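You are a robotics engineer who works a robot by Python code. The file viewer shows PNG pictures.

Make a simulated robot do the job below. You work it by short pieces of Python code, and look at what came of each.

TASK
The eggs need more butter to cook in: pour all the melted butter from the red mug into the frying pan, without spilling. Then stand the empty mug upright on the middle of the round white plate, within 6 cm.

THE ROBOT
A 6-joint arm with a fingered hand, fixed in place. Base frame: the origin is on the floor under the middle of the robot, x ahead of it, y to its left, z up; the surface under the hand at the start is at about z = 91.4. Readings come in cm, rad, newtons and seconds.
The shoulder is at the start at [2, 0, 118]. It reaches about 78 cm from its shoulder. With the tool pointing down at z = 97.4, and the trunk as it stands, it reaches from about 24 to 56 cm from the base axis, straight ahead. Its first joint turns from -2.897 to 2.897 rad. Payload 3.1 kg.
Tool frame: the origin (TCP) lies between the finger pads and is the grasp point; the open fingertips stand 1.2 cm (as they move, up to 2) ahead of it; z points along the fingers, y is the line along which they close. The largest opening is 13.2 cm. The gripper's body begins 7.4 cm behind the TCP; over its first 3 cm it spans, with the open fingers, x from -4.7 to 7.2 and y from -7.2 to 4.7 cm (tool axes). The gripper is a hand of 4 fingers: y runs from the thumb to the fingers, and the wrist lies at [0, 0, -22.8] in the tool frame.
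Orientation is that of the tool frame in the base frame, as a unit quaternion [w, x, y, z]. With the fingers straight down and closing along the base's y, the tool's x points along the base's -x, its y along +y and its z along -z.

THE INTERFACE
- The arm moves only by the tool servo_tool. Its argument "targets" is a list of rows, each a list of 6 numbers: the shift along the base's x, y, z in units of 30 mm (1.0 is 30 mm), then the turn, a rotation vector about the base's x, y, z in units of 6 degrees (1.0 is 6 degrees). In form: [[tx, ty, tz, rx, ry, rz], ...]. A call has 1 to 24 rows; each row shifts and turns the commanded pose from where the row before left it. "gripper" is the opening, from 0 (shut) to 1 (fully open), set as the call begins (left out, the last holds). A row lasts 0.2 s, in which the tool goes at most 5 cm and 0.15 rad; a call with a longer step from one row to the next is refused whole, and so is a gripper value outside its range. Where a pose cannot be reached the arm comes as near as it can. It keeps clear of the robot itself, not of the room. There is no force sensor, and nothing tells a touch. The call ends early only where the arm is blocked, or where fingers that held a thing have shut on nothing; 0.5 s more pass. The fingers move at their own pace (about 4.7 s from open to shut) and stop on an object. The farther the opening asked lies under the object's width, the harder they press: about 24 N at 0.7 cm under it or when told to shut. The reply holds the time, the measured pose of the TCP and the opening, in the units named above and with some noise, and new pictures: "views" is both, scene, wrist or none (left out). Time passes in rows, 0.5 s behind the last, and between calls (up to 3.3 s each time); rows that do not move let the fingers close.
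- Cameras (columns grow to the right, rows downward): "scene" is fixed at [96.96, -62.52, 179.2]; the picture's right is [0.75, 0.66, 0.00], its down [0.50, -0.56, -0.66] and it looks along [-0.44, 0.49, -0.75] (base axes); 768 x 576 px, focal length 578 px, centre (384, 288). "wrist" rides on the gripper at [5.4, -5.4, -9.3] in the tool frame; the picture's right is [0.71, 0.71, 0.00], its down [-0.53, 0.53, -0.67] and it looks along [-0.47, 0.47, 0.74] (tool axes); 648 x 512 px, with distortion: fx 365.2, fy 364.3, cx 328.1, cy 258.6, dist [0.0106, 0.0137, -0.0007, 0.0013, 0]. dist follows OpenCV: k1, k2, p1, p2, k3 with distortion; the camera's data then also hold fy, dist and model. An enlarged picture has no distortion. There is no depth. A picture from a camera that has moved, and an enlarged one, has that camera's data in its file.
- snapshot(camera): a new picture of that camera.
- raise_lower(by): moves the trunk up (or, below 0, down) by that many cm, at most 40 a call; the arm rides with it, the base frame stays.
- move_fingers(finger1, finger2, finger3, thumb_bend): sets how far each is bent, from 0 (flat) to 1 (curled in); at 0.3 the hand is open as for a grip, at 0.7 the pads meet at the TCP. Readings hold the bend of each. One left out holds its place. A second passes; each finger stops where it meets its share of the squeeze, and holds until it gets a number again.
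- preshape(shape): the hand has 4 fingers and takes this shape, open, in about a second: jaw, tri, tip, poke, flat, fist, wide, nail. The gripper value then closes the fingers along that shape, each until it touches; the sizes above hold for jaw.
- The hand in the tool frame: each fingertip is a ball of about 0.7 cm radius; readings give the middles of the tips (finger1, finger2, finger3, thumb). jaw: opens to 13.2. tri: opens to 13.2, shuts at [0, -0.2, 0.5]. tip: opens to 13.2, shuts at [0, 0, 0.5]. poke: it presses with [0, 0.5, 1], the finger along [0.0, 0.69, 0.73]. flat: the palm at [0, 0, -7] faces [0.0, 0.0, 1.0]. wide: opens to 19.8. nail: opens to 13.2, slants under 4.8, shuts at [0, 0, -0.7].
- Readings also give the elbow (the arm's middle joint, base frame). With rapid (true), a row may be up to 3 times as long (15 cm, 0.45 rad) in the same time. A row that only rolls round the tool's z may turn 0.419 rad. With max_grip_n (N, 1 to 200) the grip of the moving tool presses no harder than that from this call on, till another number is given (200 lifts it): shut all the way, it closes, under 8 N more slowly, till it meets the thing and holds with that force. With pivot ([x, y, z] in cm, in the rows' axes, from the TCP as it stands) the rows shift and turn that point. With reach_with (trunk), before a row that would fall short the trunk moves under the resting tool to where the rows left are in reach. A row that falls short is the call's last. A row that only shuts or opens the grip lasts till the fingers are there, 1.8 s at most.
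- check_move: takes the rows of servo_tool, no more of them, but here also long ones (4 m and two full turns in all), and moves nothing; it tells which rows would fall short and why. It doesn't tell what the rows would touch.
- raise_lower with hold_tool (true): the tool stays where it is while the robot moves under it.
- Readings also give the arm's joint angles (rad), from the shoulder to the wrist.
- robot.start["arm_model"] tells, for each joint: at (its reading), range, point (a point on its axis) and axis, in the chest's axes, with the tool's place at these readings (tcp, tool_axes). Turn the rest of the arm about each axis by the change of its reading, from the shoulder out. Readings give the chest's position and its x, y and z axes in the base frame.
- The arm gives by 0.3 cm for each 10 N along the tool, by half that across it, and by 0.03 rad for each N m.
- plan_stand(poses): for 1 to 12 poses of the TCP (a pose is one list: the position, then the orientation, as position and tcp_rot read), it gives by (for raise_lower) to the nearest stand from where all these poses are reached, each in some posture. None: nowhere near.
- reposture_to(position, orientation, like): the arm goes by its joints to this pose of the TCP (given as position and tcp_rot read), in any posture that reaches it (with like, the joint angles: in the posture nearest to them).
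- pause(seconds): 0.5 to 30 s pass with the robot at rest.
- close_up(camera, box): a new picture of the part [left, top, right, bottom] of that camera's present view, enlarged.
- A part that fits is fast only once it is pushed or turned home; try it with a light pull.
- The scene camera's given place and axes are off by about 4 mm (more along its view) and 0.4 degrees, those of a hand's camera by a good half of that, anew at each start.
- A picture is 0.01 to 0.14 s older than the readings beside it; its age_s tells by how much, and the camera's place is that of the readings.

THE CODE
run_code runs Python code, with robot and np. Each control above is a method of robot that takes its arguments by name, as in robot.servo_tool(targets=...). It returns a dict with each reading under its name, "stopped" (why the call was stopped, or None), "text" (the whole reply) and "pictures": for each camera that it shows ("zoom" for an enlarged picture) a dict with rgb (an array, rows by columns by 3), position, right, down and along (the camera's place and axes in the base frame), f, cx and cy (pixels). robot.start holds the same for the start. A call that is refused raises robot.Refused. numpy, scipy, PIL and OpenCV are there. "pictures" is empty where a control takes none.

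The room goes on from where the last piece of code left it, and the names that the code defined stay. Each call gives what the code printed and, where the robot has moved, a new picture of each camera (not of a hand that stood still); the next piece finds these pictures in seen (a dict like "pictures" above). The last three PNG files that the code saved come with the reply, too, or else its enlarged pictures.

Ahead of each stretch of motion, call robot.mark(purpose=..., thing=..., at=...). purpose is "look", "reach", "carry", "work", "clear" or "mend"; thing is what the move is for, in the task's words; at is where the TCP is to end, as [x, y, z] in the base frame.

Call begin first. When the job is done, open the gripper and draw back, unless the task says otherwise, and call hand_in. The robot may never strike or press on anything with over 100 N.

Request:
begin()

```text
The code runs in /workdir/runs/start0.
time_s: 0.0
position: [35.73, -17.49, 131.8]
tcp_rot: [-0.001, 0.0, 1.0, 0.0]
width: 13.19
shape: jaw
bend: [0.3, 0.3, 0.3, 0.3]
fingertips: [[7.23, 0.02, 0.56], [-0.01, 7.27, 0.5], [-7.17, -0.03, 0.5], [0.08, -7.3, 0.49]]
joint angles: [0.476, 0.403, 0.0, 0.803, 0.0, 1.936, -2.047]
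elbow: [14.16, -6.32, 142.04]
trunk travel left (down, up): [-30.5, 8.1]
chest position: [0.11, 0.04, 117.92]
chest axes: [[1.0, 0.0, -0.001], [0.0, 1.0, -0.0003], [0.001, 0.0003, 1.0]]
at 0 s; pictures: scene, wrist
```

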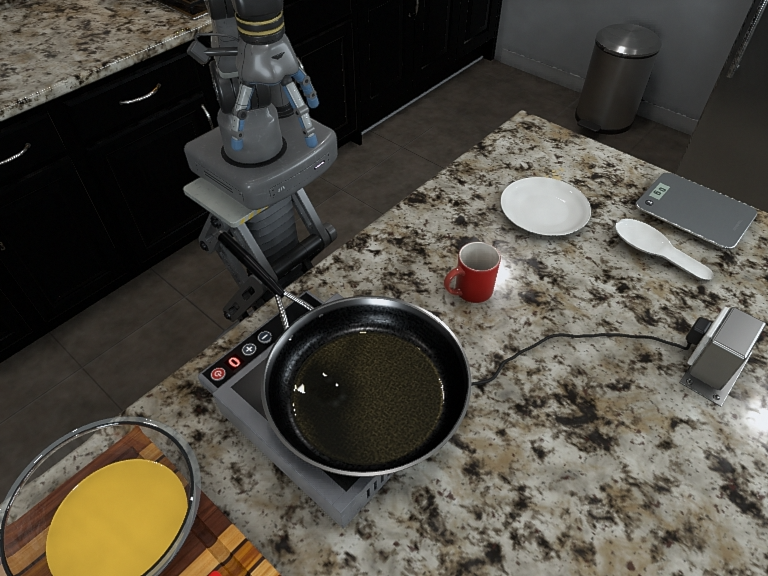

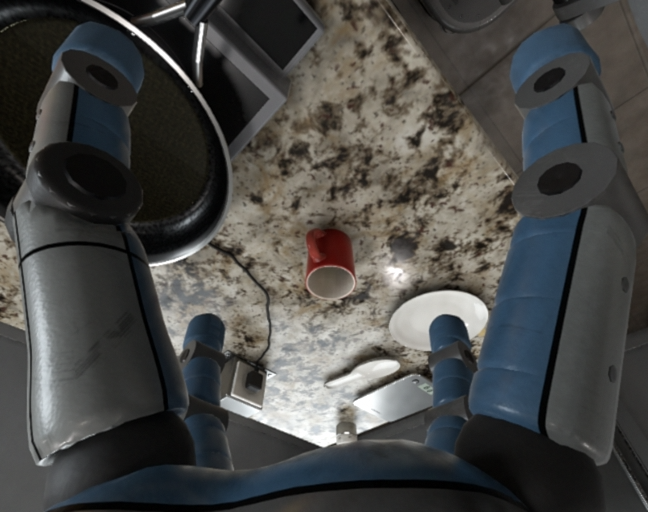

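```python
import json
s=robot.start
for k,v in s.items():
    if k not in('pictures',): print(k, v)
for c,p in s['pictures'].items():
    print(c,{k:v for k,v in p.items() if k!='rgb'})
from PIL import Image
z1=robot.close_up(camera='scene',box=[425,225,525,315])
z2=robot.close_up(camera='wrist',box=[280,215,380,310])
z3=robot.close_up(camera='scene',box=[180,200,520,540])
for z in (z1,z2,z3):
    print({k:(v if k!='rgb' else v.shape) for k,v in z['pictures']['zoom'].items()})
```

```text
stopped None
text time_s: 0.0
position: [35.73, -17.49, 131.8]
tcp_rot: [-0.001, 0.0, 1.0, 0.0]
width: 13.19
shape: jaw
bend: [0.3, 0.3, 0.3, 0.3]
fingertips: [[7.23, 0.02, 0.56], [-0.01, 7.27, 0.5], [-7.17, -0.03, 0.5], [0.08, -7.3, 0.49]]
joint angles: [0.476, 0.403, 0.0, 0.803, 0.0, 1.936, -2.047]
elbow: [14.16, -6.32, 142.04]
trunk travel left (down, up): [-30.5, 8.1]
chest position: [0.11, 0.04, 117.92]
chest axes: [[1.0, 0.0, -0.001], [0.0, 1.0, -0.0003], [0.001, 0.0003, 1.0]]
time_s 0.0
position [35.73, -17.49, 131.8]
tcp_rot [-0.001, 0.0, 1.0, 0.0]
width 13.19
shape jaw
bend [0.3, 0.3, 0.3, 0.3]
fingertips [[7.23, 0.02, 0.56], [-0.01, 7.27, 0.5], [-7.17, -0.03, 0.5], [0.08, -7.3, 0.49]]
joint angles [0.476, 0.403, 0.0, 0.803, 0.0, 1.936, -2.047]
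elbow [14.16, -6.32, 142.04]
trunk travel left (down, up) [-30.5, 8.1]
chest position [0.11, 0.04, 117.92]
chest axes [[1.0, 0.0, -0.001], [0.0, 1.0, -0.0003], [0.001, 0.0003, 1.0]]
arm_model {'at': [0.477, 0.40265, 0.0, 0.80285, 0.0, 1.93592, -2.04797], 'range': [[-2.86234, 2.86234], [-1.46608, 2.05949], [0.0, 0.0], [0.03491, 2.56563], [-2.86234, 2.86234], [-2.00713, 2.00713], [-3.00197, 3.00197]], 'point': [[1.9, -0.03, -15.04], [1.89, -0.04, 0.07], [4.75, -1.52, 7.66], [14.17, -6.4, 24.04], [20.28, -9.56, 30.27], [35.53, -17.45, 36.84], [35.53, -17.45, 29.84]], 'axis': [[0.001, 0.0003, -1.0], [0.4591, 0.8884, 0.0007], [0.0, 0.0, 0.0], [0.4591, 0.8884, 0.0007], [0.8295, -0.429, 0.3578], [0.4591, 0.8884, 0.0006], [0.0009, 0.0002, -1.0]], 'slides': [False, False, False, False, False, False, False], 'tcp': [35.55, -17.44, 14.06], 'tool_axes': [[-1.0, -0.0001, -0.0009], [-0.0001, 1.0, 0.0002], [0.0009, 0.0002, -1.0]]}
scene {'position': array([ 96.96, -62.52, 179.2 ]), 'right': array([0.7494, 0.6621, 0.    ]), 'down': array([ 0.4974, -0.563 , -0.6601]), 'along': array([-0.437 ,  0.4947, -0.7512]), 'f': 578.4, 'cx': 384.0, 'cy': 288.0, 'age_s': 0.041}
wrist {'position': array([ 30.4 , -22.71, 141.36]), 'right': array([-0.7064,  0.7079,  0.001 ]), 'down': array([0.5267, 0.5248, 0.6687]), 'along': array([ 0.4728,  0.4729, -0.7435]), 'f': 365.2, 'cx': 328.1, 'cy': 258.6, 'fy': 364.3, 'dist': array([ 0.0106,  0.0137, -0.0007,  0.0013,  0.    ]), 'model': 'radial', 'age_s': 0.033}
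{'position': array([ 96.96, -62.52, 179.2 ]), 'right': array([0.7494, 0.6621, 0.    ]), 'down': array([ 0.4974, -0.563 , -0.6601]), 'along': array([-0.437 ,  0.4947, -0.7512]), 'f': 3701.7, 'cx': -198.4, 'cy': 403.2, 'age_s': 0.041, 'rgb': (576, 768, 3)}
{'position': array([ 30.4 , -22.71, 141.36]), 'right': array([-0.7064,  0.7079,  0.001 ]), 'down': array([0.5267, 0.5248, 0.6687]), 'along': array([ 0.4728,  0.4729, -0.7435]), 'f': 1967.9, 'cx': 313.7, 'cy': 235.4, 'age_s': 0.033, 'rgb': (513, 648, 3)}
{'position': array([ 96.96, -62.52, 179.2 ]), 'right': array([0.7494, 0.6621, 0.    ]), 'down': array([ 0.4974, -0.563 , -0.6601]), 'along': array([-0.437 ,  0.4947, -0.7512]), 'f': 979.9, 'cx': 441.6, 'cy': 149.1, 'age_s': 0.041, 'rgb': (576, 768, 3)}
at 0 s; pictures: 002_zoom.png, 003_zoom.png, 004_zoom.png
```

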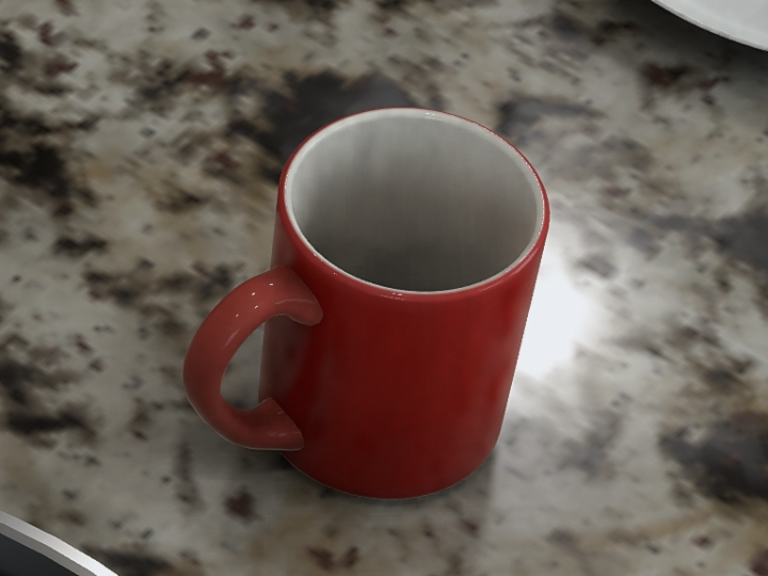

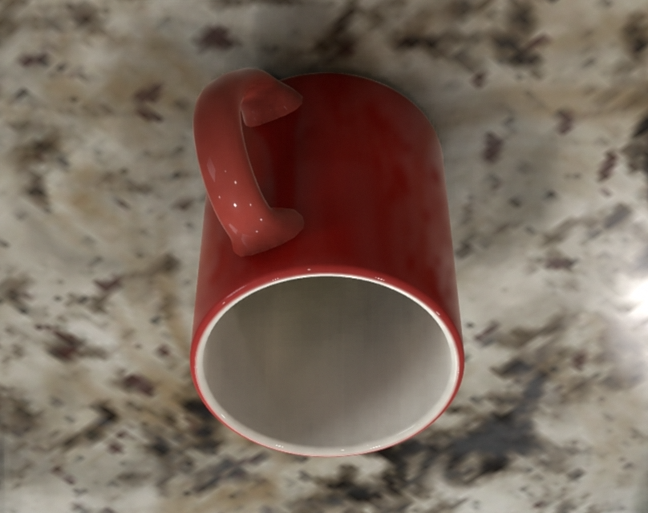

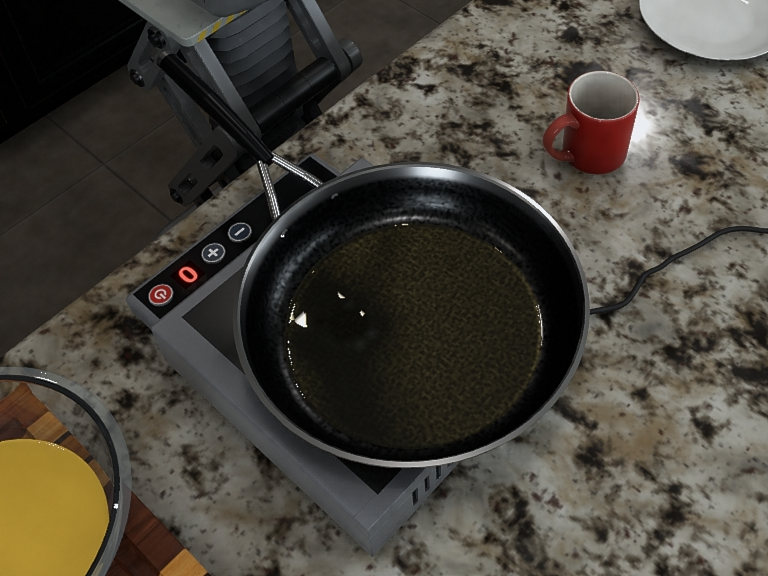

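```python
import cv2
from scipy.optimize import least_squares
from scipy.spatial.transform import Rotation as R
def ray(c,u,v):
    if 'dist' in c:
        K=np.array([[c['f'],0,c['cx']],[0,c['fy'],c['cy']],[0,0,1]])
        x,y=cv2.undistortPoints(np.array([[[u,v]]],float),K,c['dist'])[0,0]
    else:
        x,y=(u-c['cx'])/c['f'],(v-c['cy'])/c['f']
    d=c['along']+x*c['right']+y*c['down']; return d/np.linalg.norm(d)
def onz(c,u,v,z):
    d=ray(c,u,v); return c['position']+d*(z-c['position'][2])/d[2]
def proj(c,P):
    P=np.atleast_2d(P)-c['position']
    X=np.c_[P@c['right'],P@c['down'],P@c['along']]
    if 'dist' in c:
        K=np.array([[c['f'],0,c['cx']],[0,c['fy'],c['cy']],[0,0,1]])
        return cv2.projectPoints(X,np.zeros(3),np.zeros(3),K,c['dist'])[0][:,0]
    return np.c_[c['cx']+c['f']*X[:,0]/X[:,2],c['cy']+c['f']*X[:,1]/X[:,2]]
def tri(*obs):
    A=np.zeros((3,3));b=np.zeros(3)
    for c,u,v in obs:
        d=ray(c,u,v);M=np.eye(3)-np.outer(d,d);A+=M;b+=M@c['position']
    p=np.linalg.solve(A,b)
    return p,[np.linalg.norm(np.cross(p-c['position'],ray(c,u,v))) for c,u,v in obs]
def circ(c,pts,z):
    P=np.array([onz(c,u,v,z) for u,v in pts])[:,:2]
    r=least_squares(lambda q:np.linalg.norm(P-q[:2],axis=1)-q[2],[*P.mean(0),4])
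    return r.x.round(2),np.abs(r.fun).max().round(2)
Z1,Z2,Z3=[z['pictures']['zoom'] for z in (z1,z2,z3)]
S0=s['pictures']['scene'];W0=s['pictures']['wrist']
rim1=[(279,195),(298,147),(340,119),(400,107),(460,116),(515,147),(545,188),(549,220),(530,259),(480,289),(420,300),(360,290),(310,258),(286,226)]
rim2=[(191,365),(205,322),(250,282),(325,265),(400,283),(448,323),(464,370),(445,412),(400,443),(330,457),(260,444),(210,408)]
for z in (99,100,100.5,101,101.5,102):
    print(z,circ(Z1,rim1,z),circ(Z2,rim2,z))
bot1=[(290,462),(320,484),(360,496),(400,498),(440,490),(475,470),(495,447)]
bot2=[(290,78),(330,72),(370,79),(410,101),(435,130)]
for z in (91.4,91.8):
    print(z,circ(Z1,bot1,z),circ(Z2,bot2,z))
pan1=[(235,320),(247,262),(280,215),(335,178),(420,162),(490,175),(550,215),(583,265),(590,310),(575,370),(535,420),(470,457),(405,467),(340,455),(280,417),(245,367)]
pan2=[(100,5),(150,41),(190,85),(220,135),(232,180),(226,215),(205,245),(180,260),(155,265)]
for z in (99,101,102,103,104,105,106):
    print(z,circ(Z3,pan1,z),circ(W0,pan2,z))
z4=robot.close_up(camera='scene',box=[480,160,620,260])
z5=robot.close_up(camera='wrist',box=[370,270,510,380])
z6=robot.close_up(camera='wrist',box=[0,0,340,280])
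```

```text
99 (array([58.8 ,  8.67,  4.07]), np.float64(0.11)) (array([60.87,  8.36,  4.18]), np.float64(0.11))
100 (array([59.27,  7.78,  4.02]), np.float64(0.11)) (array([60.15,  7.63,  4.09]), np.float64(0.11))
100.5 (array([59.51,  7.34,  4.  ]), np.float64(0.11)) (array([59.79,  7.26,  4.04]), np.float64(0.1))
101 (array([59.75,  6.89,  3.97]), np.float64(0.1)) (array([59.43,  6.9 ,  3.99]), np.float64(0.1))
101.5 (array([59.99,  6.45,  3.95]), np.float64(0.1)) (array([59.08,  6.53,  3.94]), np.float64(0.1))
102 (array([60.23,  6.01,  3.92]), np.float64(0.1)) (array([58.72,  6.16,  3.89]), np.float64(0.1))
91.4 (array([59.56,  7.31,  3.87]), np.float64(0.05)) (array([59.63,  7.14,  3.8 ]), np.float64(0.03))
91.8 (array([59.73,  6.99,  3.85]), np.float64(0.05)) (array([59.4 ,  6.9 ,  3.77]), np.float64(0.03))
99 (array([ 60.68, -25.62,  16.99]), np.float64(0.13)) (array([ 67.4 , -29.14,  18.26]), np.float64(0.17))
101 (array([ 61.58, -26.54,  16.57]), np.float64(0.13)) (array([ 65.66, -28.84,  17.4 ]), np.float64(0.16))
102 (array([ 62.03, -27.  ,  16.36]), np.float64(0.13)) (array([ 64.78, -28.69,  16.97]), np.float64(0.16))
103 (array([ 62.49, -27.46,  16.14]), np.float64(0.12)) (array([ 63.91, -28.54,  16.54]), np.float64(0.15))
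104 (array([ 62.94, -27.92,  15.93]), np.float64(0.12)) (array([ 63.03, -28.38,  16.1 ]), np.float64(0.15))
105 (array([ 63.39, -28.38,  15.72]), np.float64(0.12)) (array([ 62.16, -28.23,  15.67]), np.float64(0.14))
106 (array([ 63.84, -28.84,  15.51]), np.float64(0.12)) (array([ 61.29, -28.08,  15.24]), np.float64(0.14))
at 0 s; pictures: 005_zoom.png, 006_zoom.png, 007_zoom.png
```

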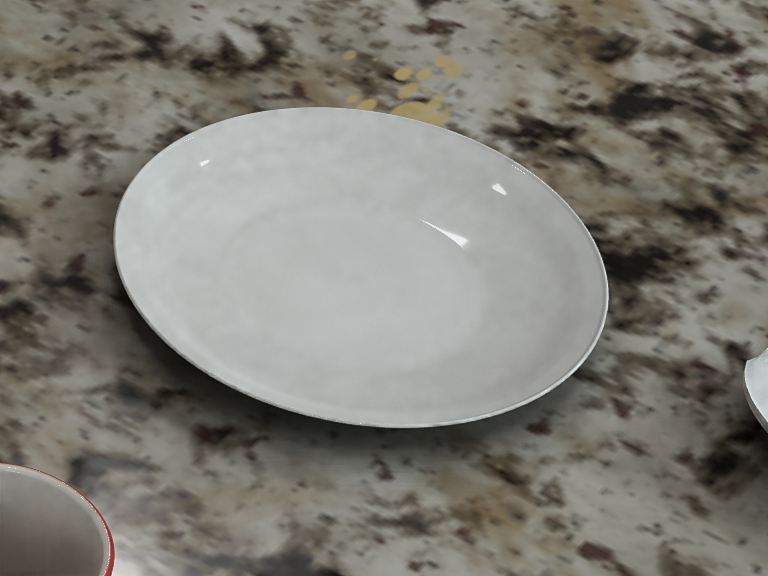

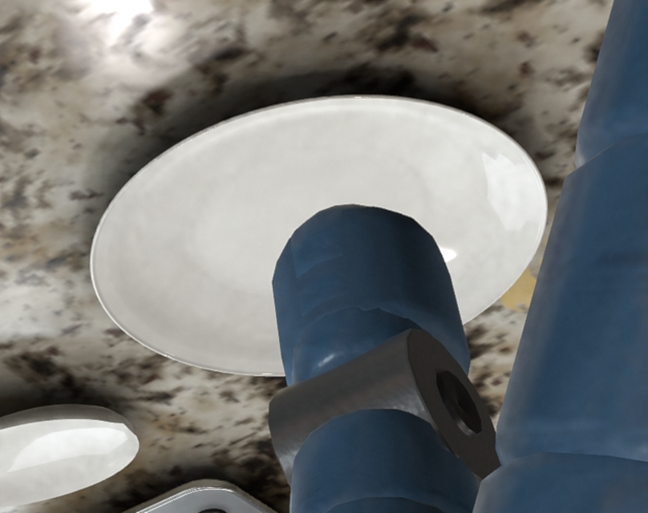

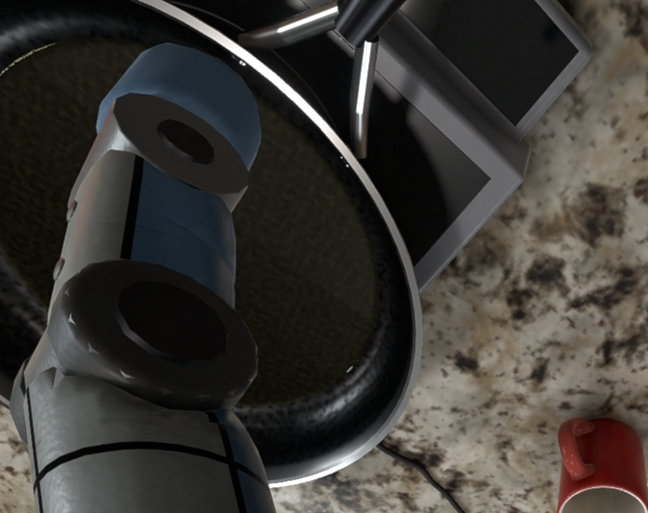

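```python
Z4,Z5,Z6=[z['pictures']['zoom'] for z in (z4,z5,z6)]
pl1=[(114,240),(135,180),(190,134),(260,112),(320,107),(400,116),(480,143),(550,188),(595,245),(608,295),(590,350),(540,395),(470,421),(400,428),(320,420),(240,393),(170,347),(128,295)]
pl2=[(91,260),(110,205),(170,150),(260,110),(350,95),(440,104),(510,138),(543,185),(547,215),(530,265),(480,315),(280,376),(200,367),(140,342),(103,305)]
for z in (92,93,93.5,94,94.5,95):
    print(z,circ(Z4,pl1,z),circ(Z5,pl2,z))
print('flat',circ(Z4,[(225,275),(260,222),(340,203),(420,221),(468,250),(482,300),(450,352),(380,368),(290,350),(240,315)],92.0))
# handle
print('handle top root',tri((Z1,300,293),(Z2,270,240)))
print('handle bot root',tri((Z1,288,424),(Z2,272,98)))
print('handle outer',tri((Z1,193,365),(Z2,213,130)))
# stove
print('stove corner',tri((Z3,365,160),(Z6,530,145)))
print('panel corner',tri((Z3,313,155),(Z6,592,47)))
for z in (96,97,98):
    print(z,[onz(Z3,u,v,z).round(1) for u,v in [(128,297),(313,155),(365,160),(370,520)]],[onz(Z6,u,v,z).round(1) for u,v in [(592,47),(530,145),(523,180),(420,295)]])
print('handle pan',tri((Z3,265,158),(Z6,355,35)))
print('table edge',[onz(S0,u,v,91.4).round(1) for u,v in [(128,405),(330,258),(521,110),(680,175)]])
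print('spoon',[onz(S0,u,v,92).round(1) for u,v in [(617,226),(712,277)]])
print('scale',[onz(S0,u,v,93).round(1) for u,v in [(636,203),(668,172),(757,211),(730,249)]])
print('cord',[onz(S0,u,v,91.6).round(1) for u,v in [(480,383),(505,362),(550,336),(620,335),(690,347)]])
```

```text
92 (array([57.15, 38.5 , 10.19]), np.float64(0.12)) (array([58.37, 38.76, 10.36]), np.float64(0.07))
93 (array([57.61, 37.34, 10.07]), np.float64(0.11)) (array([57.81, 37.52, 10.15]), np.float64(0.07))
93.5 (array([57.84, 36.76, 10.02]), np.float64(0.11)) (array([57.52, 36.89, 10.04]), np.float64(0.07))
94 (array([58.07, 36.18,  9.96]), np.float64(0.11)) (array([57.24, 36.27,  9.94]), np.float64(0.07))
94.5 (array([58.29, 35.61,  9.9 ]), np.float64(0.11)) (array([56.96, 35.65,  9.83]), np.float64(0.06))
95 (array([58.52, 35.03,  9.84]), np.float64(0.11)) (array([56.67, 35.02,  9.73]), np.float64(0.06))
flat (array([57.84, 37.1 ,  5.29]), np.float64(0.27))
handle top root (array([58.42106117,  3.48945845, 98.86975197]), [np.float64(0.0451982894527861), np.float64(0.04519828945277998)])
handle bot root (array([58.4130816 ,  3.6172642 , 92.49580747]), [np.float64(0.2509139996530039), np.float64(0.2509139996530135)])
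handle outer (array([5.72445873e+01, 3.41414412e-02, 9.77519493e+01]), [np.float64(0.10545393594185848), np.float64(0.1054539359418571)])
stove corner (array([ 43.05269768, -15.70753029,  96.16821891]), [np.float64(0.9775315951688444), np.float64(0.9775315951688516)])
panel corner (array([ 36.53979959, -16.98115594,  93.63159064]), [np.float64(0.29585626124675685), np.float64(0.2958562612467584)])
96 [array([ 38.1, -43.2,  96. ]), array([ 38.3, -18. ,  96. ]), array([ 43.2, -14.6,  96. ]), array([ 71.7, -43.1,  96. ])] [array([ 36.1, -17.5,  96. ]), array([ 42.6, -16.6,  96. ]), array([ 44.6, -15.5,  96. ]), array([ 56. , -15.5,  96. ])]
97 [array([ 38.8, -43.4,  97. ]), array([ 39. , -18.5,  97. ]), array([ 43.9, -15.2,  97. ]), array([ 72. , -43.4,  97. ])] [array([ 36. , -17.6,  97. ]), array([ 42.4, -16.7,  97. ]), array([ 44.2, -15.7,  97. ]), array([ 55.5, -15.7,  97. ])]
98 [array([ 39.5, -43.6,  98. ]), array([ 39.7, -19. ,  98. ]), array([ 44.5, -15.8,  98. ]), array([ 72.3, -43.6,  98. ])] [array([ 35.9, -17.7,  98. ]), array([ 42.1, -16.8,  98. ]), array([ 43.9, -15.8,  98. ]), array([ 54.9, -15.8,  98. ])]
handle pan (array([ 41.9866434 , -26.54854912, 105.80416776]), [np.float64(0.09011871664177785), np.float64(0.09011871664177754)])
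table edge [array([ 30.7, -53.8,  91.4]), array([31.7, -5.9, 91.4]), array([30.9, 69.6, 91.4]), array([75.7, 70.6, 91.4])]
spoon [array([72.8, 42.8, 92. ]), array([94.4, 41.5, 92. ])]
scale [array([72.8, 51.6, 93. ]), array([73.4, 67.4, 93. ]), array([94.4, 67. , 93. ]), array([94.2, 50.8, 93. ])]
cord [array([ 73.4, -10.3,  91.6]), array([74.3, -3.7, 91.6]), array([77.3,  6.8, 91.6]), array([87.1, 15.7, 91.6]), array([98.1, 21.8, 91.6])]
at 0 s; pictures: none, as the robot has not moved
```

```python
z7=robot.close_up(camera='scene',box=[170,0,390,165])
Z7=z7['pictures']['zoom']
def Rq(q): return R.from_quat([q[1],q[2],q[3],q[0]]).as_matrix()
def qR(M):
    q=R.from_matrix(M).as_quat(); return [q[3],q[0],q[1],q[2]]
p0=np.array(s['position']);R0=Rq(s['tcp_rot'])
im=Z7['rgb'].copy()
im=np.clip((im/255.)**0.7*255,0,255).astype(np.uint8)
for i,t in enumerate(s['fingertips']+[[0,0,0],[0,0,-7],[0,0,-22.8],[5.4,-5.4,-9.3]]):
    u,v=proj(Z7,p0+R0@np.array(t))[0]
    cv2.circle(im,(int(u),int(v)),3,(255,0,0),-1);cv2.putText(im,str(i),(int(u)+5,int(v)),0,0.5,(255,255,0),1)
Image.fromarray(im).resize((1152,864),Image.LANCZOS).save('a.png')
z8=robot.close_up(camera='scene',box=[215,60,343,156])
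Z8=z8['pictures']['zoom']
im=np.clip((Z8['rgb']/255.)**0.7*255,0,255).astype(np.uint8)
Image.fromarray(im).resize((1152,864),Image.LANCZOS).save('b.png')
im=np.clip((W0['rgb']/255.)**0.7*255,0,255).astype(np.uint8)
Image.fromarray(im).resize((1296,1024),Image.LANCZOS).save('c.png')
```

```text
at 0 s; pictures: a.png, b.png, c.png
```

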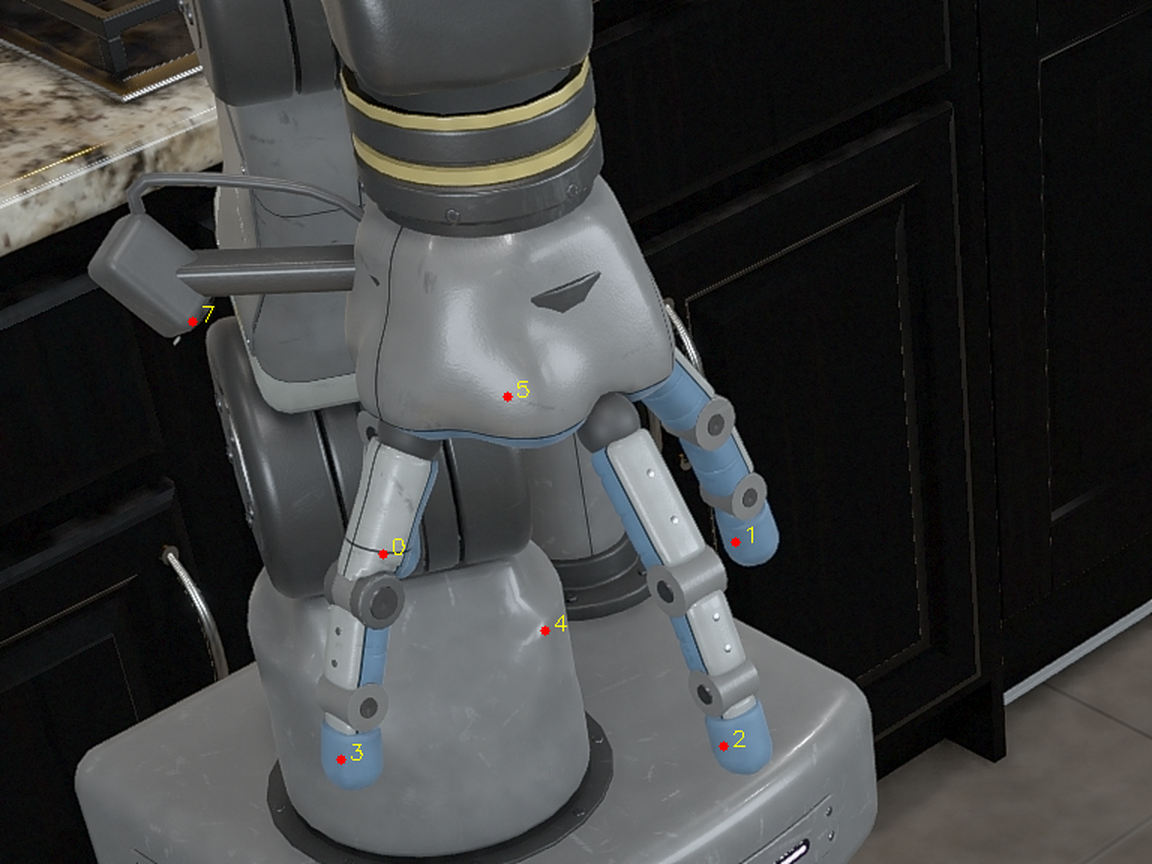

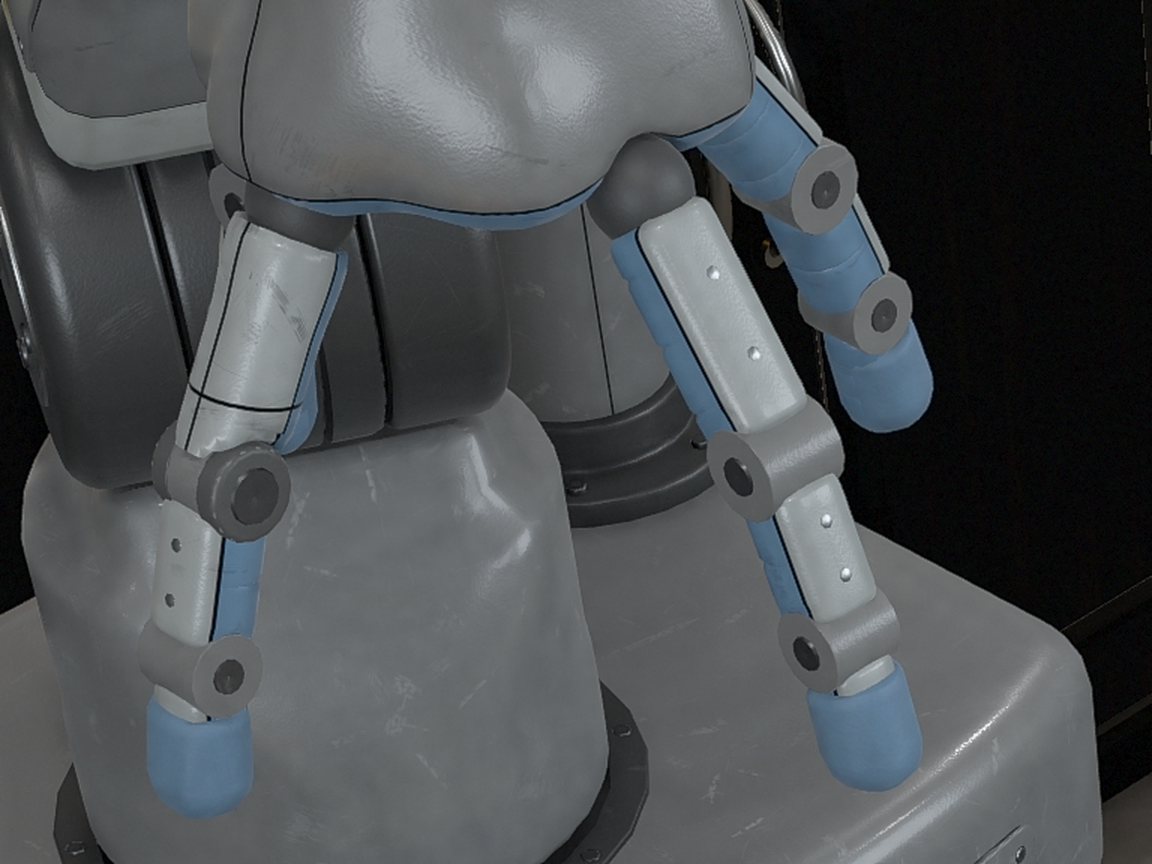

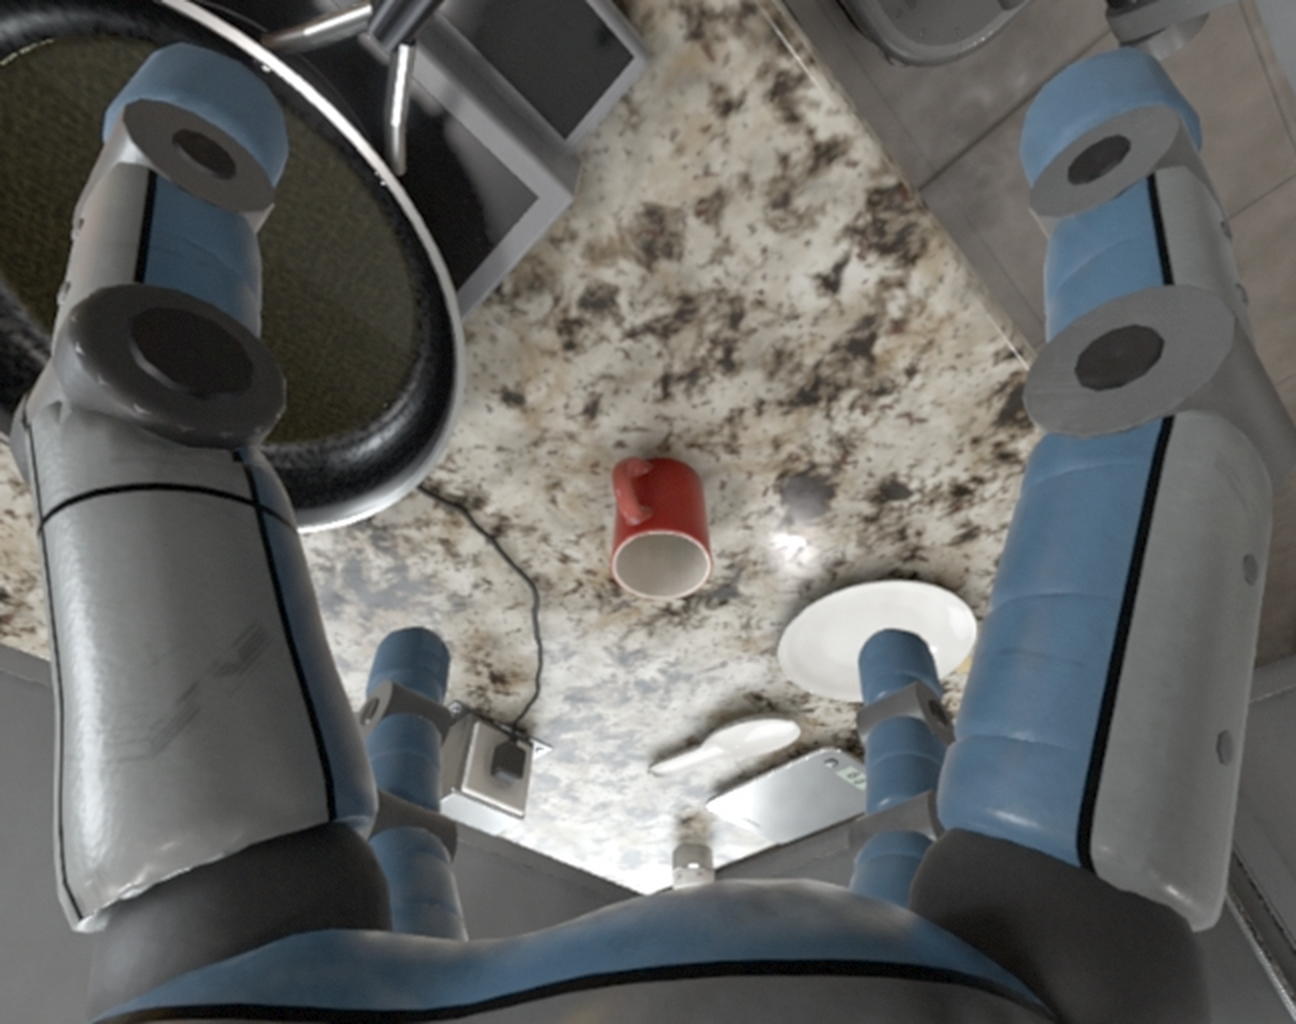

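```python
def tool_plane(c,u,v,ax,val,p=p0,Rm=R0):
    o=Rm.T@(c['position']-p);d=Rm.T@ray(c,u,v)
    return (o+d*(val-o[ax])/d[ax]).round(2)
k=1.5
print('thumb PIP',(R0.T@(tri((Z8,257/k,496/k),(W0,192/2,350/2))[0]-p0)).round(2))
print('thumb DIP',(R0.T@(tri((Z8,230/k,677/k),(W0,204/2,153/2))[0]-p0)).round(2))
for n,(u,v),val in [('base',(642,188),0),('PIP',(738,476),-0.85),('DIP',(806,653),-0.75),('tip',(868,738),0)]:
    print('f3',n,tool_plane(Z8,(u-28)/k,(v+2)/k,1,val))
for n,(u,v),val in [('base',(298,200),0),('PIP',(257,496),-0.9),('DIP',(230,677),-0.75),('tip',(200,764),0)]:
    print('th',n,tool_plane(Z8,(u-24)/k,v/k,0,val))
for n,(u,v),val in [('PIP',(1118,357),-0.85),('DIP',(1099,157),-0.75)]:
    print('f1',n,tool_plane(W0,u/2,v/2,1,val))
print(proj(W0,[p0+R0@np.array(t) for t in s['fingertips']])*2)
am=s['arm_model']
AT=np.array(am['at']);PT=np.array(am['point']);AX=np.array(am['axis']);RG=np.array(am['range'])
J=[0,1,3,4,5,6]
def fk(q,chest=np.array([0.11,0.04,117.92]),pts=False):
    M=np.eye(3);t=np.zeros(3);out=[]
    for j in J:
        a=AX[j]/np.linalg.norm(AX[j]);Rj=R.from_rotvec(a*(q[j]-AT[j])).as_matrix()
        out.append(M@PT[j]+t+chest)
        t=t+M@(PT[j]-Rj@PT[j]);M=M@Rj
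    P=M@np.array(am['tcp'])+t+chest;Rm=M@np.array(am['tool_axes']).T
    return (P,Rm,out) if pts else (P,Rm)
print(fk(np.array(s['joint angles'])))
def ik(P,Rm,q0,chest=np.array([0.11,0.04,117.92])):
    def f(x):
        q=np.zeros(7);q[J]=x;p,r=fk(q,chest)
        return np.r_[p-P,20*R.from_matrix(r@Rm.T).as_rotvec()]
    r=least_squares(f,np.clip(np.array(q0)[J],RG[J,0]+1e-3,RG[J,1]-1e-3),bounds=(RG[J,0],RG[J,1]))
    q=np.zeros(7);q[J]=r.x
    return q,np.linalg.norm(r.fun)
```

```text
thumb PIP [-0.31 -5.57 -3.46]
thumb DIP [-0.15 -6.69 -0.79]
f3 base [-3.41  0.   -7.47]
f3 PIP [-5.85 -0.85 -4.03]
f3 DIP [-6.81 -0.75 -1.31]
f3 tip [-7.16  0.    0.47]
th base [-0.   -3.65 -7.57]
th PIP [-0.9  -5.98 -4.07]
th DIP [-0.75 -7.02 -1.36]
th tip [-0.   -7.42  0.36]
f1 PIP [ 5.8  -0.85 -4.71]
f1 DIP [ 6.77 -0.75 -2.08]
[[1067.40788618  109.97756369]
 [ 889.12580087  638.27920382]
 [ 418.2222328   635.31782664]
 [ 229.11606105  101.98517106]]
(array([ 35.67879485, -17.36702823, 131.96315591]), array([[-1.00000033e+00, -1.30225886e-04,  3.84568996e-04],
       [-1.30226828e-04,  9.99999908e-01,  4.65659239e-04],
       [-3.84609670e-04,  4.65699002e-04, -1.00000024e+00]]))
at 0 s; pictures: none, as the robot has not moved
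```

```python
from scipy.optimize import linprog, fsolve
L=[4.1,2.9,1.85]
def chain(a1,a2):
    p=[np.array([3.5,-7.5])]
    for l,a in zip(L,[a1,a1-a2,a1-1.6*a2]): p.append(p[-1]+l*np.array([np.sin(a),np.cos(a)]))
    return np.array(p)
ao=least_squares(lambda a:np.r_[chain(*a)[-1]-[7.27,0.45],0.5*(a[1]-0.25)],[0.6,0.25]).x
ac=least_squares(lambda a:chain(*a)[-1]-[0.7,0.5],[0.0,0.5]).x
print(np.degrees(ao),np.degrees(ac))
def fpts(t):
    c=chain(*(ao+(ac-ao)*t))
    return np.vstack([np.linspace(c[i],c[i+1],20) for i in range(3)])
FT=[(t,fpts(t)) for t in np.linspace(-0.5,1,301)]
RM,HM=3.95,9.4
def sdf(P):
    rr=np.hypot(P[:,0],P[:,1]);dr=rr-(RM-0.2);dz=P[:,2]-(HM-0.2)
    d=np.hypot(np.maximum(dr,0),np.maximum(dz,0))+np.minimum(np.maximum(dr,dz),0)-0.2
    n=np.c_[P[:,0]/rr*np.maximum(dr,0),P[:,1]/rr*np.maximum(dr,0),np.maximum(dz,0)]
    return d,n
def toolR(phi,p,roll):
    phi,p,roll=np.radians([phi,p,roll])
    f=np.array([np.cos(phi),np.sin(phi),0]);l=np.array([-np.sin(phi),np.cos(phi),0]);u=np.array([0,0,1.])
    z=np.cos(p)*f-np.sin(p)*u;y=l;x=np.cross(y,z)
    return np.c_[x,y,z]@R.from_rotvec([0,0,roll]).as_matrix()
DIRS=np.array([[1,0,0],[0,1,0],[-1,0,0],[0,-1,0.]])
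def contacts(P,Rm):
    out=[]
    for d in DIRS:
        for t,fp in FT:
            W=(np.outer(fp[:,0],d)+np.outer(fp[:,1],[0,0,1]))@Rm.T+P
            dd,n=sdf(W);i=dd.argmin()
            if dd[i]<0.7:
                nn=n[i]/(np.linalg.norm(n[i])+1e-9);c=W[i]-0.7*nn
                ax=Rm@np.cross(d,[0,0,1]);v=np.cross(ax,c-W[0])
                out.append(dict(t=t,c=c,n=-nn,v=v,i=i,tipz=W[-1,2]));break
        else: return None
    return out
def feas(cs,mu,w,F=10,slack=0.15):
    A=[];Ab=[];bb=[];m=8
    for k,c in enumerate(cs):
        n=c['n'];t1=np.cross(n,[0.1,0.2,0.97]);t1/=np.linalg.norm(t1);t2=np.cross(n,t1)
        E=np.array([n+mu*(np.cos(a)*t1+np.sin(a)*t2) for a in np.arange(m)*2*np.pi/m])
        A.append(np.c_[E,np.cross(c['c']-[0,0,4.3],E)].T)
        row=np.zeros(m*len(cs));row[k*m:(k+1)*m]=E@c['v']
        Ab+= [row,-row];bb+=[F*8.5*(1+slack),-F*8.5*(1-slack)]
    r=linprog(np.zeros(m*len(cs)),A_ub=np.array(Ab),b_ub=bb,A_eq=np.hstack(A),b_eq=-np.r_[w,0,0,0],method='highs')
    return r.status==0
def minmu(cs,w,**k):
    lo,hi=0,2
    for _ in range(7):
        mid=(lo+hi)/2
        if feas(cs,mid,w,**k):hi=mid
        else:lo=mid
    return hi
for roll in (0,45):
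  for p in (45,50,55,60):
    res=[]
    for h in (95,96,97,98,99):
      for fw in (-1,0,1,2):
        cs=contacts(np.array([fw,0,h-91.4]),toolR(0,p,roll))
        if cs is None or min(c['tipz'] for c in cs)<1.2 or min(c['t'] for c in cs)<-0.45: continue
        if min(np.hypot(*c['c'][:2]) for c in cs)<3.7: continue
        res.append((round(minmu(cs,np.array([0,0,-4.])),2),h,fw,[(round(float(c['t']),2),int(c['i'])) for c in cs],round(float(min(c['tipz'] for c in cs)),1)))
    res.sort(key=lambda r:r[0])
    print(roll,p);[print('   ',r) for r in res[:4]]
```

```text
[32.7319928 11.1222855] [-2.3149353  25.70396108]
0 45
    (0.45, 98, -1, [(0.2, 59), (0.4, 59), (0.22, 59), (0.4, 59)], 1.7)
    (0.45, 99, 0, [(0.03, 59), (0.41, 59), (0.41, 59), (0.41, 59)], 2.2)
    (0.5, 98, 0, [(0.03, 59), (0.41, 59), (0.29, 57), (0.41, 59)], 1.2)
    (0.62, 99, 2, [(-0.27, 59), (0.46, 28), (0.66, 52), (0.46, 28)], 1.7)
0 50
    (0.42, 99, 0, [(0.1, 59), (0.41, 59), (0.38, 59), (0.41, 59)], 2.8)
    (0.44, 98, -1, [(0.26, 59), (0.4, 59), (0.17, 59), (0.4, 59)], 2.3)
    (0.45, 98, 2, [(-0.2, 59), (0.46, 25), (0.61, 38), (0.46, 25)], 1.3)
    (0.47, 97, -1, [(0.26, 59), (0.4, 59), (0.06, 54), (0.4, 59)], 1.3)
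0 55
    (0.39, 99, -1, [(0.32, 59), (0.4, 59), (0.26, 59), (0.4, 59)], 3.8)
    (0.42, 98, -1, [(0.32, 59), (0.4, 59), (0.15, 56), (0.4, 59)], 2.8)
    (0.45, 97, -1, [(0.32, 59), (0.4, 59), (0.04, 49), (0.4, 59)], 1.8)
    (0.45, 99, 0, [(0.16, 59), (0.41, 59), (0.37, 57), (0.41, 59)], 3.4)
0 60
    (0.38, 99, -1, [(0.37, 59), (0.41, 59), (0.22, 59), (0.41, 59)], 4.2)
    (0.42, 98, -1, [(0.37, 59), (0.41, 59), (0.14, 51), (0.41, 59)], 3.2)
    (0.45, 97, -1, [(0.37, 59), (0.41, 59), (0.02, 44), (0.41, 59)], 2.2)
    (0.47, 97, 0, [(0.21, 59), (0.41, 59), (0.17, 36), (0.41, 59)], 1.9)
45 45
    (0.5, 99, 0, [(0.23, 59), (0.36, 55), (0.36, 55), (0.23, 59)], 4.1)
    (0.52, 98, 0, [(0.23, 59), (0.29, 45), (0.29, 45), (0.23, 59)], 3.1)
    (0.52, 99, 1, [(0.17, 59), (0.47, 50), (0.47, 50), (0.17, 59)], 3.9)
    (0.56, 98, 1, [(0.17, 59), (0.4, 38), (0.4, 38), (0.17, 59)], 2.9)
45 50
    (0.52, 99, 0, [(0.26, 59), (0.36, 52), (0.36, 52), (0.26, 59)], 4.3)
    (0.52, 99, 1, [(0.19, 59), (0.48, 48), (0.48, 48), (0.19, 59)], 4.2)
    (0.55, 98, 0, [(0.26, 59), (0.3, 42), (0.3, 42), (0.26, 59)], 3.3)
    (0.55, 98, 1, [(0.19, 59), (0.41, 37), (0.41, 37), (0.19, 59)], 3.2)
45 55
    (0.52, 99, 0, [(0.28, 59), (0.37, 50), (0.37, 50), (0.28, 59)], 4.6)
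    (0.52, 99, 1, [(0.2, 59), (0.49, 46), (0.49, 46), (0.2, 59)], 4.5)
    (0.56, 98, 1, [(0.2, 59), (0.43, 35), (0.43, 35), (0.2, 59)], 3.5)
    (0.58, 97, 1, [(0.2, 59), (0.31, 29), (0.31, 29), (0.2, 59)], 2.5)
45 60
    (0.52, 99, 0, [(0.3, 59), (0.38, 47), (0.38, 47), (0.3, 59)], 4.8)
    (0.52, 99, 1, [(0.22, 59), (0.51, 44), (0.51, 44), (0.22, 59)], 4.7)
    (0.55, 98, 1, [(0.22, 59), (0.45, 34), (0.45, 34), (0.22, 59)], 3.7)
    (0.58, 98, 0, [(0.3, 59), (0.31, 36), (0.31, 36), (0.3, 59)], 3.8)
at 0 s; pictures: none, as the robot has not moved
```

```python
MUG=np.array([59.6,7.1,91.4]);PAN=np.array([63.0,-28.1,104.1]);PLATE=np.array([57.7,37.1,92.0])
# pan handle end
nrm=np.cross([42-63,-26.55+28.1,0],[0,0,1]);nrm/=np.linalg.norm(nrm)
for uv in [(265,158),(215,108),(166,62)]:
    d=ray(Z3,*uv);print((Z3['position']+d*((PAN-Z3['position'])@nrm)/(d@nrm)).round(1))
p=53
for h in (97,97.5,98):
  for fw in (-1,-0.5,0):
    cs=contacts(np.array([fw,0,h-91.4]),toolR(0,p,0))
    print(h,fw,round(minmu(cs,np.array([0,0,-4.])),2),[(round(float(c['t']),2),int(c['i']),c['c'].round(1).tolist(),c['n'].round(2).tolist()) for c in cs[:3]])
def Rz(a): return R.from_rotvec([0,0,np.radians(a)]).as_matrix()
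def pourpose(G_p,G_R,beta,theta,az,lip):
    d=np.array([np.cos(np.radians(beta)),np.sin(np.radians(beta)),0]);a=np.cross([0,0,1],d)
    M=R.from_rotvec(a*np.radians(theta)).as_matrix()
    z=M@G_R[:,2];M=Rz(az-np.degrees(np.arctan2(z[1],z[0])))@M
    o=lip-M@(d*4+[0,0,9.4])
    return o+M@G_p,M@G_R,o,M,M@d
Gp=np.array([-0.5,0,6.1])
np.set_printoptions(precision=2,suppress=True,linewidth=200)
for roll,q7 in ((0,-2),(90,-0.4),(180,1.2),(270,2.7)):
    GR=toolR(0,p,roll)
    qg,e=ik(MUG+Rz(27)@Gp,Rz(27)@GR,[0,0.9,0,1.2,0,0.6,q7])
    print('roll',roll,qg,round(e,2))
    for beta in (52,-52):
      for az in (-25,-65):
        q=qg;out=[]
        for th,a,lip in [(0,10,[59,-5,112]),(20,(10+az)/2,[59,-15,110]),(45,az,[59,-23,107]),(70,az,[59,-23,105]),(95,az,[59,-23,105]),(120,az,[59,-23,106])]:
            P,Rm,o,M,d=pourpose(Gp,GR,beta,th,a,np.array(lip))
            q,e=ik(P,Rm,q);out.append((th,q[4:].round(2).tolist(),round(float(e),1)))
        print('  ',beta,az,out)
```

```text
[ 41.8 -26.5 105.6]
[ 33.7 -25.9 106.7]
[ 25.1 -25.3 107.3]
97 -1 0.45 [(0.3, 59, [-3.9, 0.0, 1.6], [1.0, -0.0, -0.0]), (0.4, 59, [-0.3, 3.9, 4.7], [0.07, -1.0, -0.0]), (0.05, 51, [3.9, 0.0, 9.3], [-0.65, -0.0, -0.76])]
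97 -0.5 0.47 [(0.21, 59, [-3.9, 0.0, 1.3], [1.0, -0.0, -0.0]), (0.4, 59, [0.1, 3.9, 4.7], [-0.04, -1.0, -0.0]), (0.1, 47, [3.9, 0.0, 9.3], [-0.68, -0.0, -0.73])]
97 0 0.48 [(0.14, 59, [-3.9, 0.0, 1.2], [1.0, -0.0, -0.0]), (0.41, 59, [0.6, 3.9, 4.7], [-0.14, -0.99, -0.0]), (0.17, 43, [3.9, 0.0, 9.3], [-0.72, -0.0, -0.69])]
97.5 -1 0.45 [(0.3, 59, [-3.9, 0.0, 2.1], [1.0, -0.0, -0.0]), (0.4, 59, [-0.3, 3.9, 5.2], [0.07, -1.0, -0.0]), (0.1, 54, [3.9, 0.0, 9.3], [-0.67, -0.0, -0.75])]
97.5 -0.5 0.45 [(0.21, 59, [-3.9, 0.0, 1.8], [1.0, -0.0, -0.0]), (0.4, 59, [0.1, 3.9, 5.2], [-0.04, -1.0, -0.0]), (0.17, 51, [3.9, 0.0, 9.3], [-0.77, -0.0, -0.64])]
97.5 0 0.5 [(0.14, 59, [-3.9, 0.0, 1.7], [1.0, -0.0, -0.0]), (0.41, 59, [0.6, 3.9, 5.2], [-0.14, -0.99, -0.0]), (0.23, 47, [3.9, 0.0, 9.3], [-0.78, -0.0, -0.62])]
98 -1 0.44 [(0.3, 59, [-3.9, 0.0, 2.6], [1.0, -0.0, -0.0]), (0.4, 59, [-0.3, 3.9, 5.7], [0.07, -1.0, -0.0]), (0.16, 58, [3.9, 0.0, 9.3], [-0.75, -0.0, -0.66])]
98 -0.5 0.44 [(0.21, 59, [-3.9, 0.0, 2.3], [1.0, -0.0, -0.0]), (0.4, 59, [0.1, 3.9, 5.7], [-0.04, -1.0, -0.0]), (0.21, 54, [3.9, 0.0, 9.3], [-0.75, -0.0, -0.66])]
98 0 0.52 [(0.14, 59, [-3.9, 0.0, 2.2], [1.0, -0.0, -0.0]), (0.41, 59, [0.6, 3.9, 5.7], [-0.14, -0.99, -0.0]), (0.29, 51, [3.9, 0.0, 9.3], [-0.83, -0.0, -0.56])]
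roll 0 [-0.01  0.9   0.    1.47  0.98  0.33 -2.9 ] 0.0
   52 -25 [(0, [0.6, 0.46, -2.48], 0.0), (20, [0.19, 0.71, -2.54], 0.0), (45, [-0.01, 0.68, -3.0], 0.4), (70, [-0.46, 0.07, -3.0], 0.5), (95, [-0.76, -0.29, -3.0], 4.7), (120, [-0.97, -0.5, -3.0], 11.6)]
   52 -65 [(0, [0.6, 0.46, -2.48], 0.0), (20, [-0.14, 0.64, -1.9], 0.0), (45, [-0.55, 0.9, -1.91], 0.0), (70, [-1.09, 0.77, -1.86], 0.0), (95, [-1.68, 0.94, -1.54], 0.0), (120, [-2.0, 1.3, -1.49], 0.0)]
   -52 -25 [(0, [0.52, 0.36, -2.3], 0.0), (20, [0.04, 0.64, -1.05], 0.0), (45, [-0.13, 0.72, 0.09], 0.0), (70, [-0.78, 0.15, 1.19], 0.0), (95, [0.22, -0.56, 0.46], 0.0), (120, [0.11, -1.17, 0.77], 0.0)]
   -52 -65 [(0, [0.52, 0.36, -2.3], 0.0), (20, [-0.26, 0.77, -0.45], 0.0), (45, [-0.5, 1.14, 0.87], 2.6), (70, [-0.79, 1.16, 1.46], 0.1), (95, [-1.25, 1.17, 2.05], 2.8), (120, [-1.75, 1.28, 2.64], 3.9)]
roll 90 [-0.01  0.9   0.    1.47  0.98  0.33 -1.33] 0.0
   52 -25 [(0, [0.6, 0.46, -0.91], 0.0), (20, [0.19, 0.71, -0.97], 0.0), (45, [0.03, 0.68, -1.48], 0.0), (70, [-0.03, 0.09, -1.87], 0.0), (95, [0.06, -0.56, -2.22], 0.0), (120, [0.07, -1.17, -2.42], 0.0)]
   52 -65 [(0, [0.6, 0.46, -0.91], 0.0), (20, [-0.14, 0.64, -0.33], 0.0), (45, [-0.55, 0.9, -0.34], 0.0), (70, [-1.09, 0.77, -0.29], 0.0), (95, [-1.68, 0.94, 0.03], 0.0), (120, [-2.0, 1.3, 0.08], 0.0)]
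   -52 -25 [(0, [0.52, 0.36, -0.73], 0.0), (20, [0.04, 0.64, 0.52], 0.0), (45, [-0.13, 0.72, 1.66], 0.0), (70, [-0.77, 0.15, 2.75], 0.0), (95, [0.22, -0.56, 2.03], 0.0), (120, [0.11, -1.17, 2.34], 0.0)]
   -52 -65 [(0, [0.52, 0.36, -0.73], 0.0), (20, [-0.26, 0.77, 1.12], 0.0), (45, [-0.5, 1.14, 2.44], 2.6), (70, [-0.77, 1.16, 3.0], 0.4), (95, [-0.82, 1.11, 3.0], 8.8), (120, [-0.89, 1.05, 3.0], 16.7)]
roll 180 [-0.01  0.9   0.    1.46  0.98  0.33  0.24] 0.0
   52 -25 [(0, [0.6, 0.46, 0.66], 0.0), (20, [0.19, 0.71, 0.6], 0.0), (45, [0.03, 0.68, 0.09], 0.0), (70, [-0.04, 0.09, -0.3], 0.0), (95, [0.06, -0.56, -0.65], 0.0), (120, [0.07, -1.17, -0.85], 0.0)]
   52 -65 [(0, [0.6, 0.46, 0.66], 0.0), (20, [-0.14, 0.64, 1.24], 0.0), (45, [-0.55, 0.9, 1.23], 0.0), (70, [-1.09, 0.77, 1.28], 0.0), (95, [-1.68, 0.94, 1.6], 0.0), (120, [-2.0, 1.3, 1.65], 0.0)]
   -52 -25 [(0, [0.52, 0.36, 0.84], 0.0), (20, [0.04, 0.64, 2.09], 0.0), (45, [0.05, 0.68, 3.0], 2.1), (70, [2.37, -0.15, 1.18], 0.0), (95, [2.86, 0.49, 0.86], 3.2), (120, [2.86, 1.14, 0.94], 4.3)]
   -52 -65 [(0, [0.52, 0.36, 0.84], 0.0), (20, [-0.26, 0.77, 2.69], 0.0), (45, [0.53, 0.11, 3.0], 12.2), (70, [2.26, -1.0, 1.65], 0.0), (95, [1.57, -0.97, 2.65], 0.0), (120, [1.3, -1.29, 3.0], 2.4)]
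roll 270 [-0.01  0.9   0.    1.46  0.98  0.33  1.81] 0.0
   52 -25 [(0, [0.6, 0.47, 2.23], 0.0), (20, [0.19, 0.72, 2.17], 0.0), (45, [0.03, 0.68, 1.67], 0.0), (70, [-0.04, 0.09, 1.28], 0.0), (95, [0.06, -0.56, 0.92], 0.0), (120, [0.07, -1.17, 0.72], 0.0)]
   52 -65 [(0, [0.6, 0.47, 2.23], 0.0), (20, [-0.14, 0.64, 2.81], 0.0), (45, [-0.55, 0.91, 2.8], 0.0), (70, [-1.09, 0.77, 2.85], 0.0), (95, [-1.56, 0.95, 3.0], 1.4), (120, [-1.87, 1.29, 3.0], 2.4)]
   -52 -25 [(0, [0.52, 0.36, 2.41], 0.0), (20, [0.61, 0.39, 3.0], 4.5), (45, [2.86, -0.66, 1.81], 1.4), (70, [2.37, -0.15, 2.76], 0.0), (95, [2.86, 0.49, 2.43], 3.2), (120, [2.86, 1.14, 2.51], 4.3)]
   -52 -65 [(0, [0.52, 0.36, 2.41], 0.0), (20, [2.86, -0.76, 1.14], 0.2), (45, [2.64, -1.14, 2.44], 2.6), (70, [2.37, -1.16, 3.0], 0.4), (95, [2.32, -1.11, 3.0], 8.8), (120, [2.25, -1.05, 3.0], 16.7)]
at 0 s; pictures: none, as the robot has not moved
```

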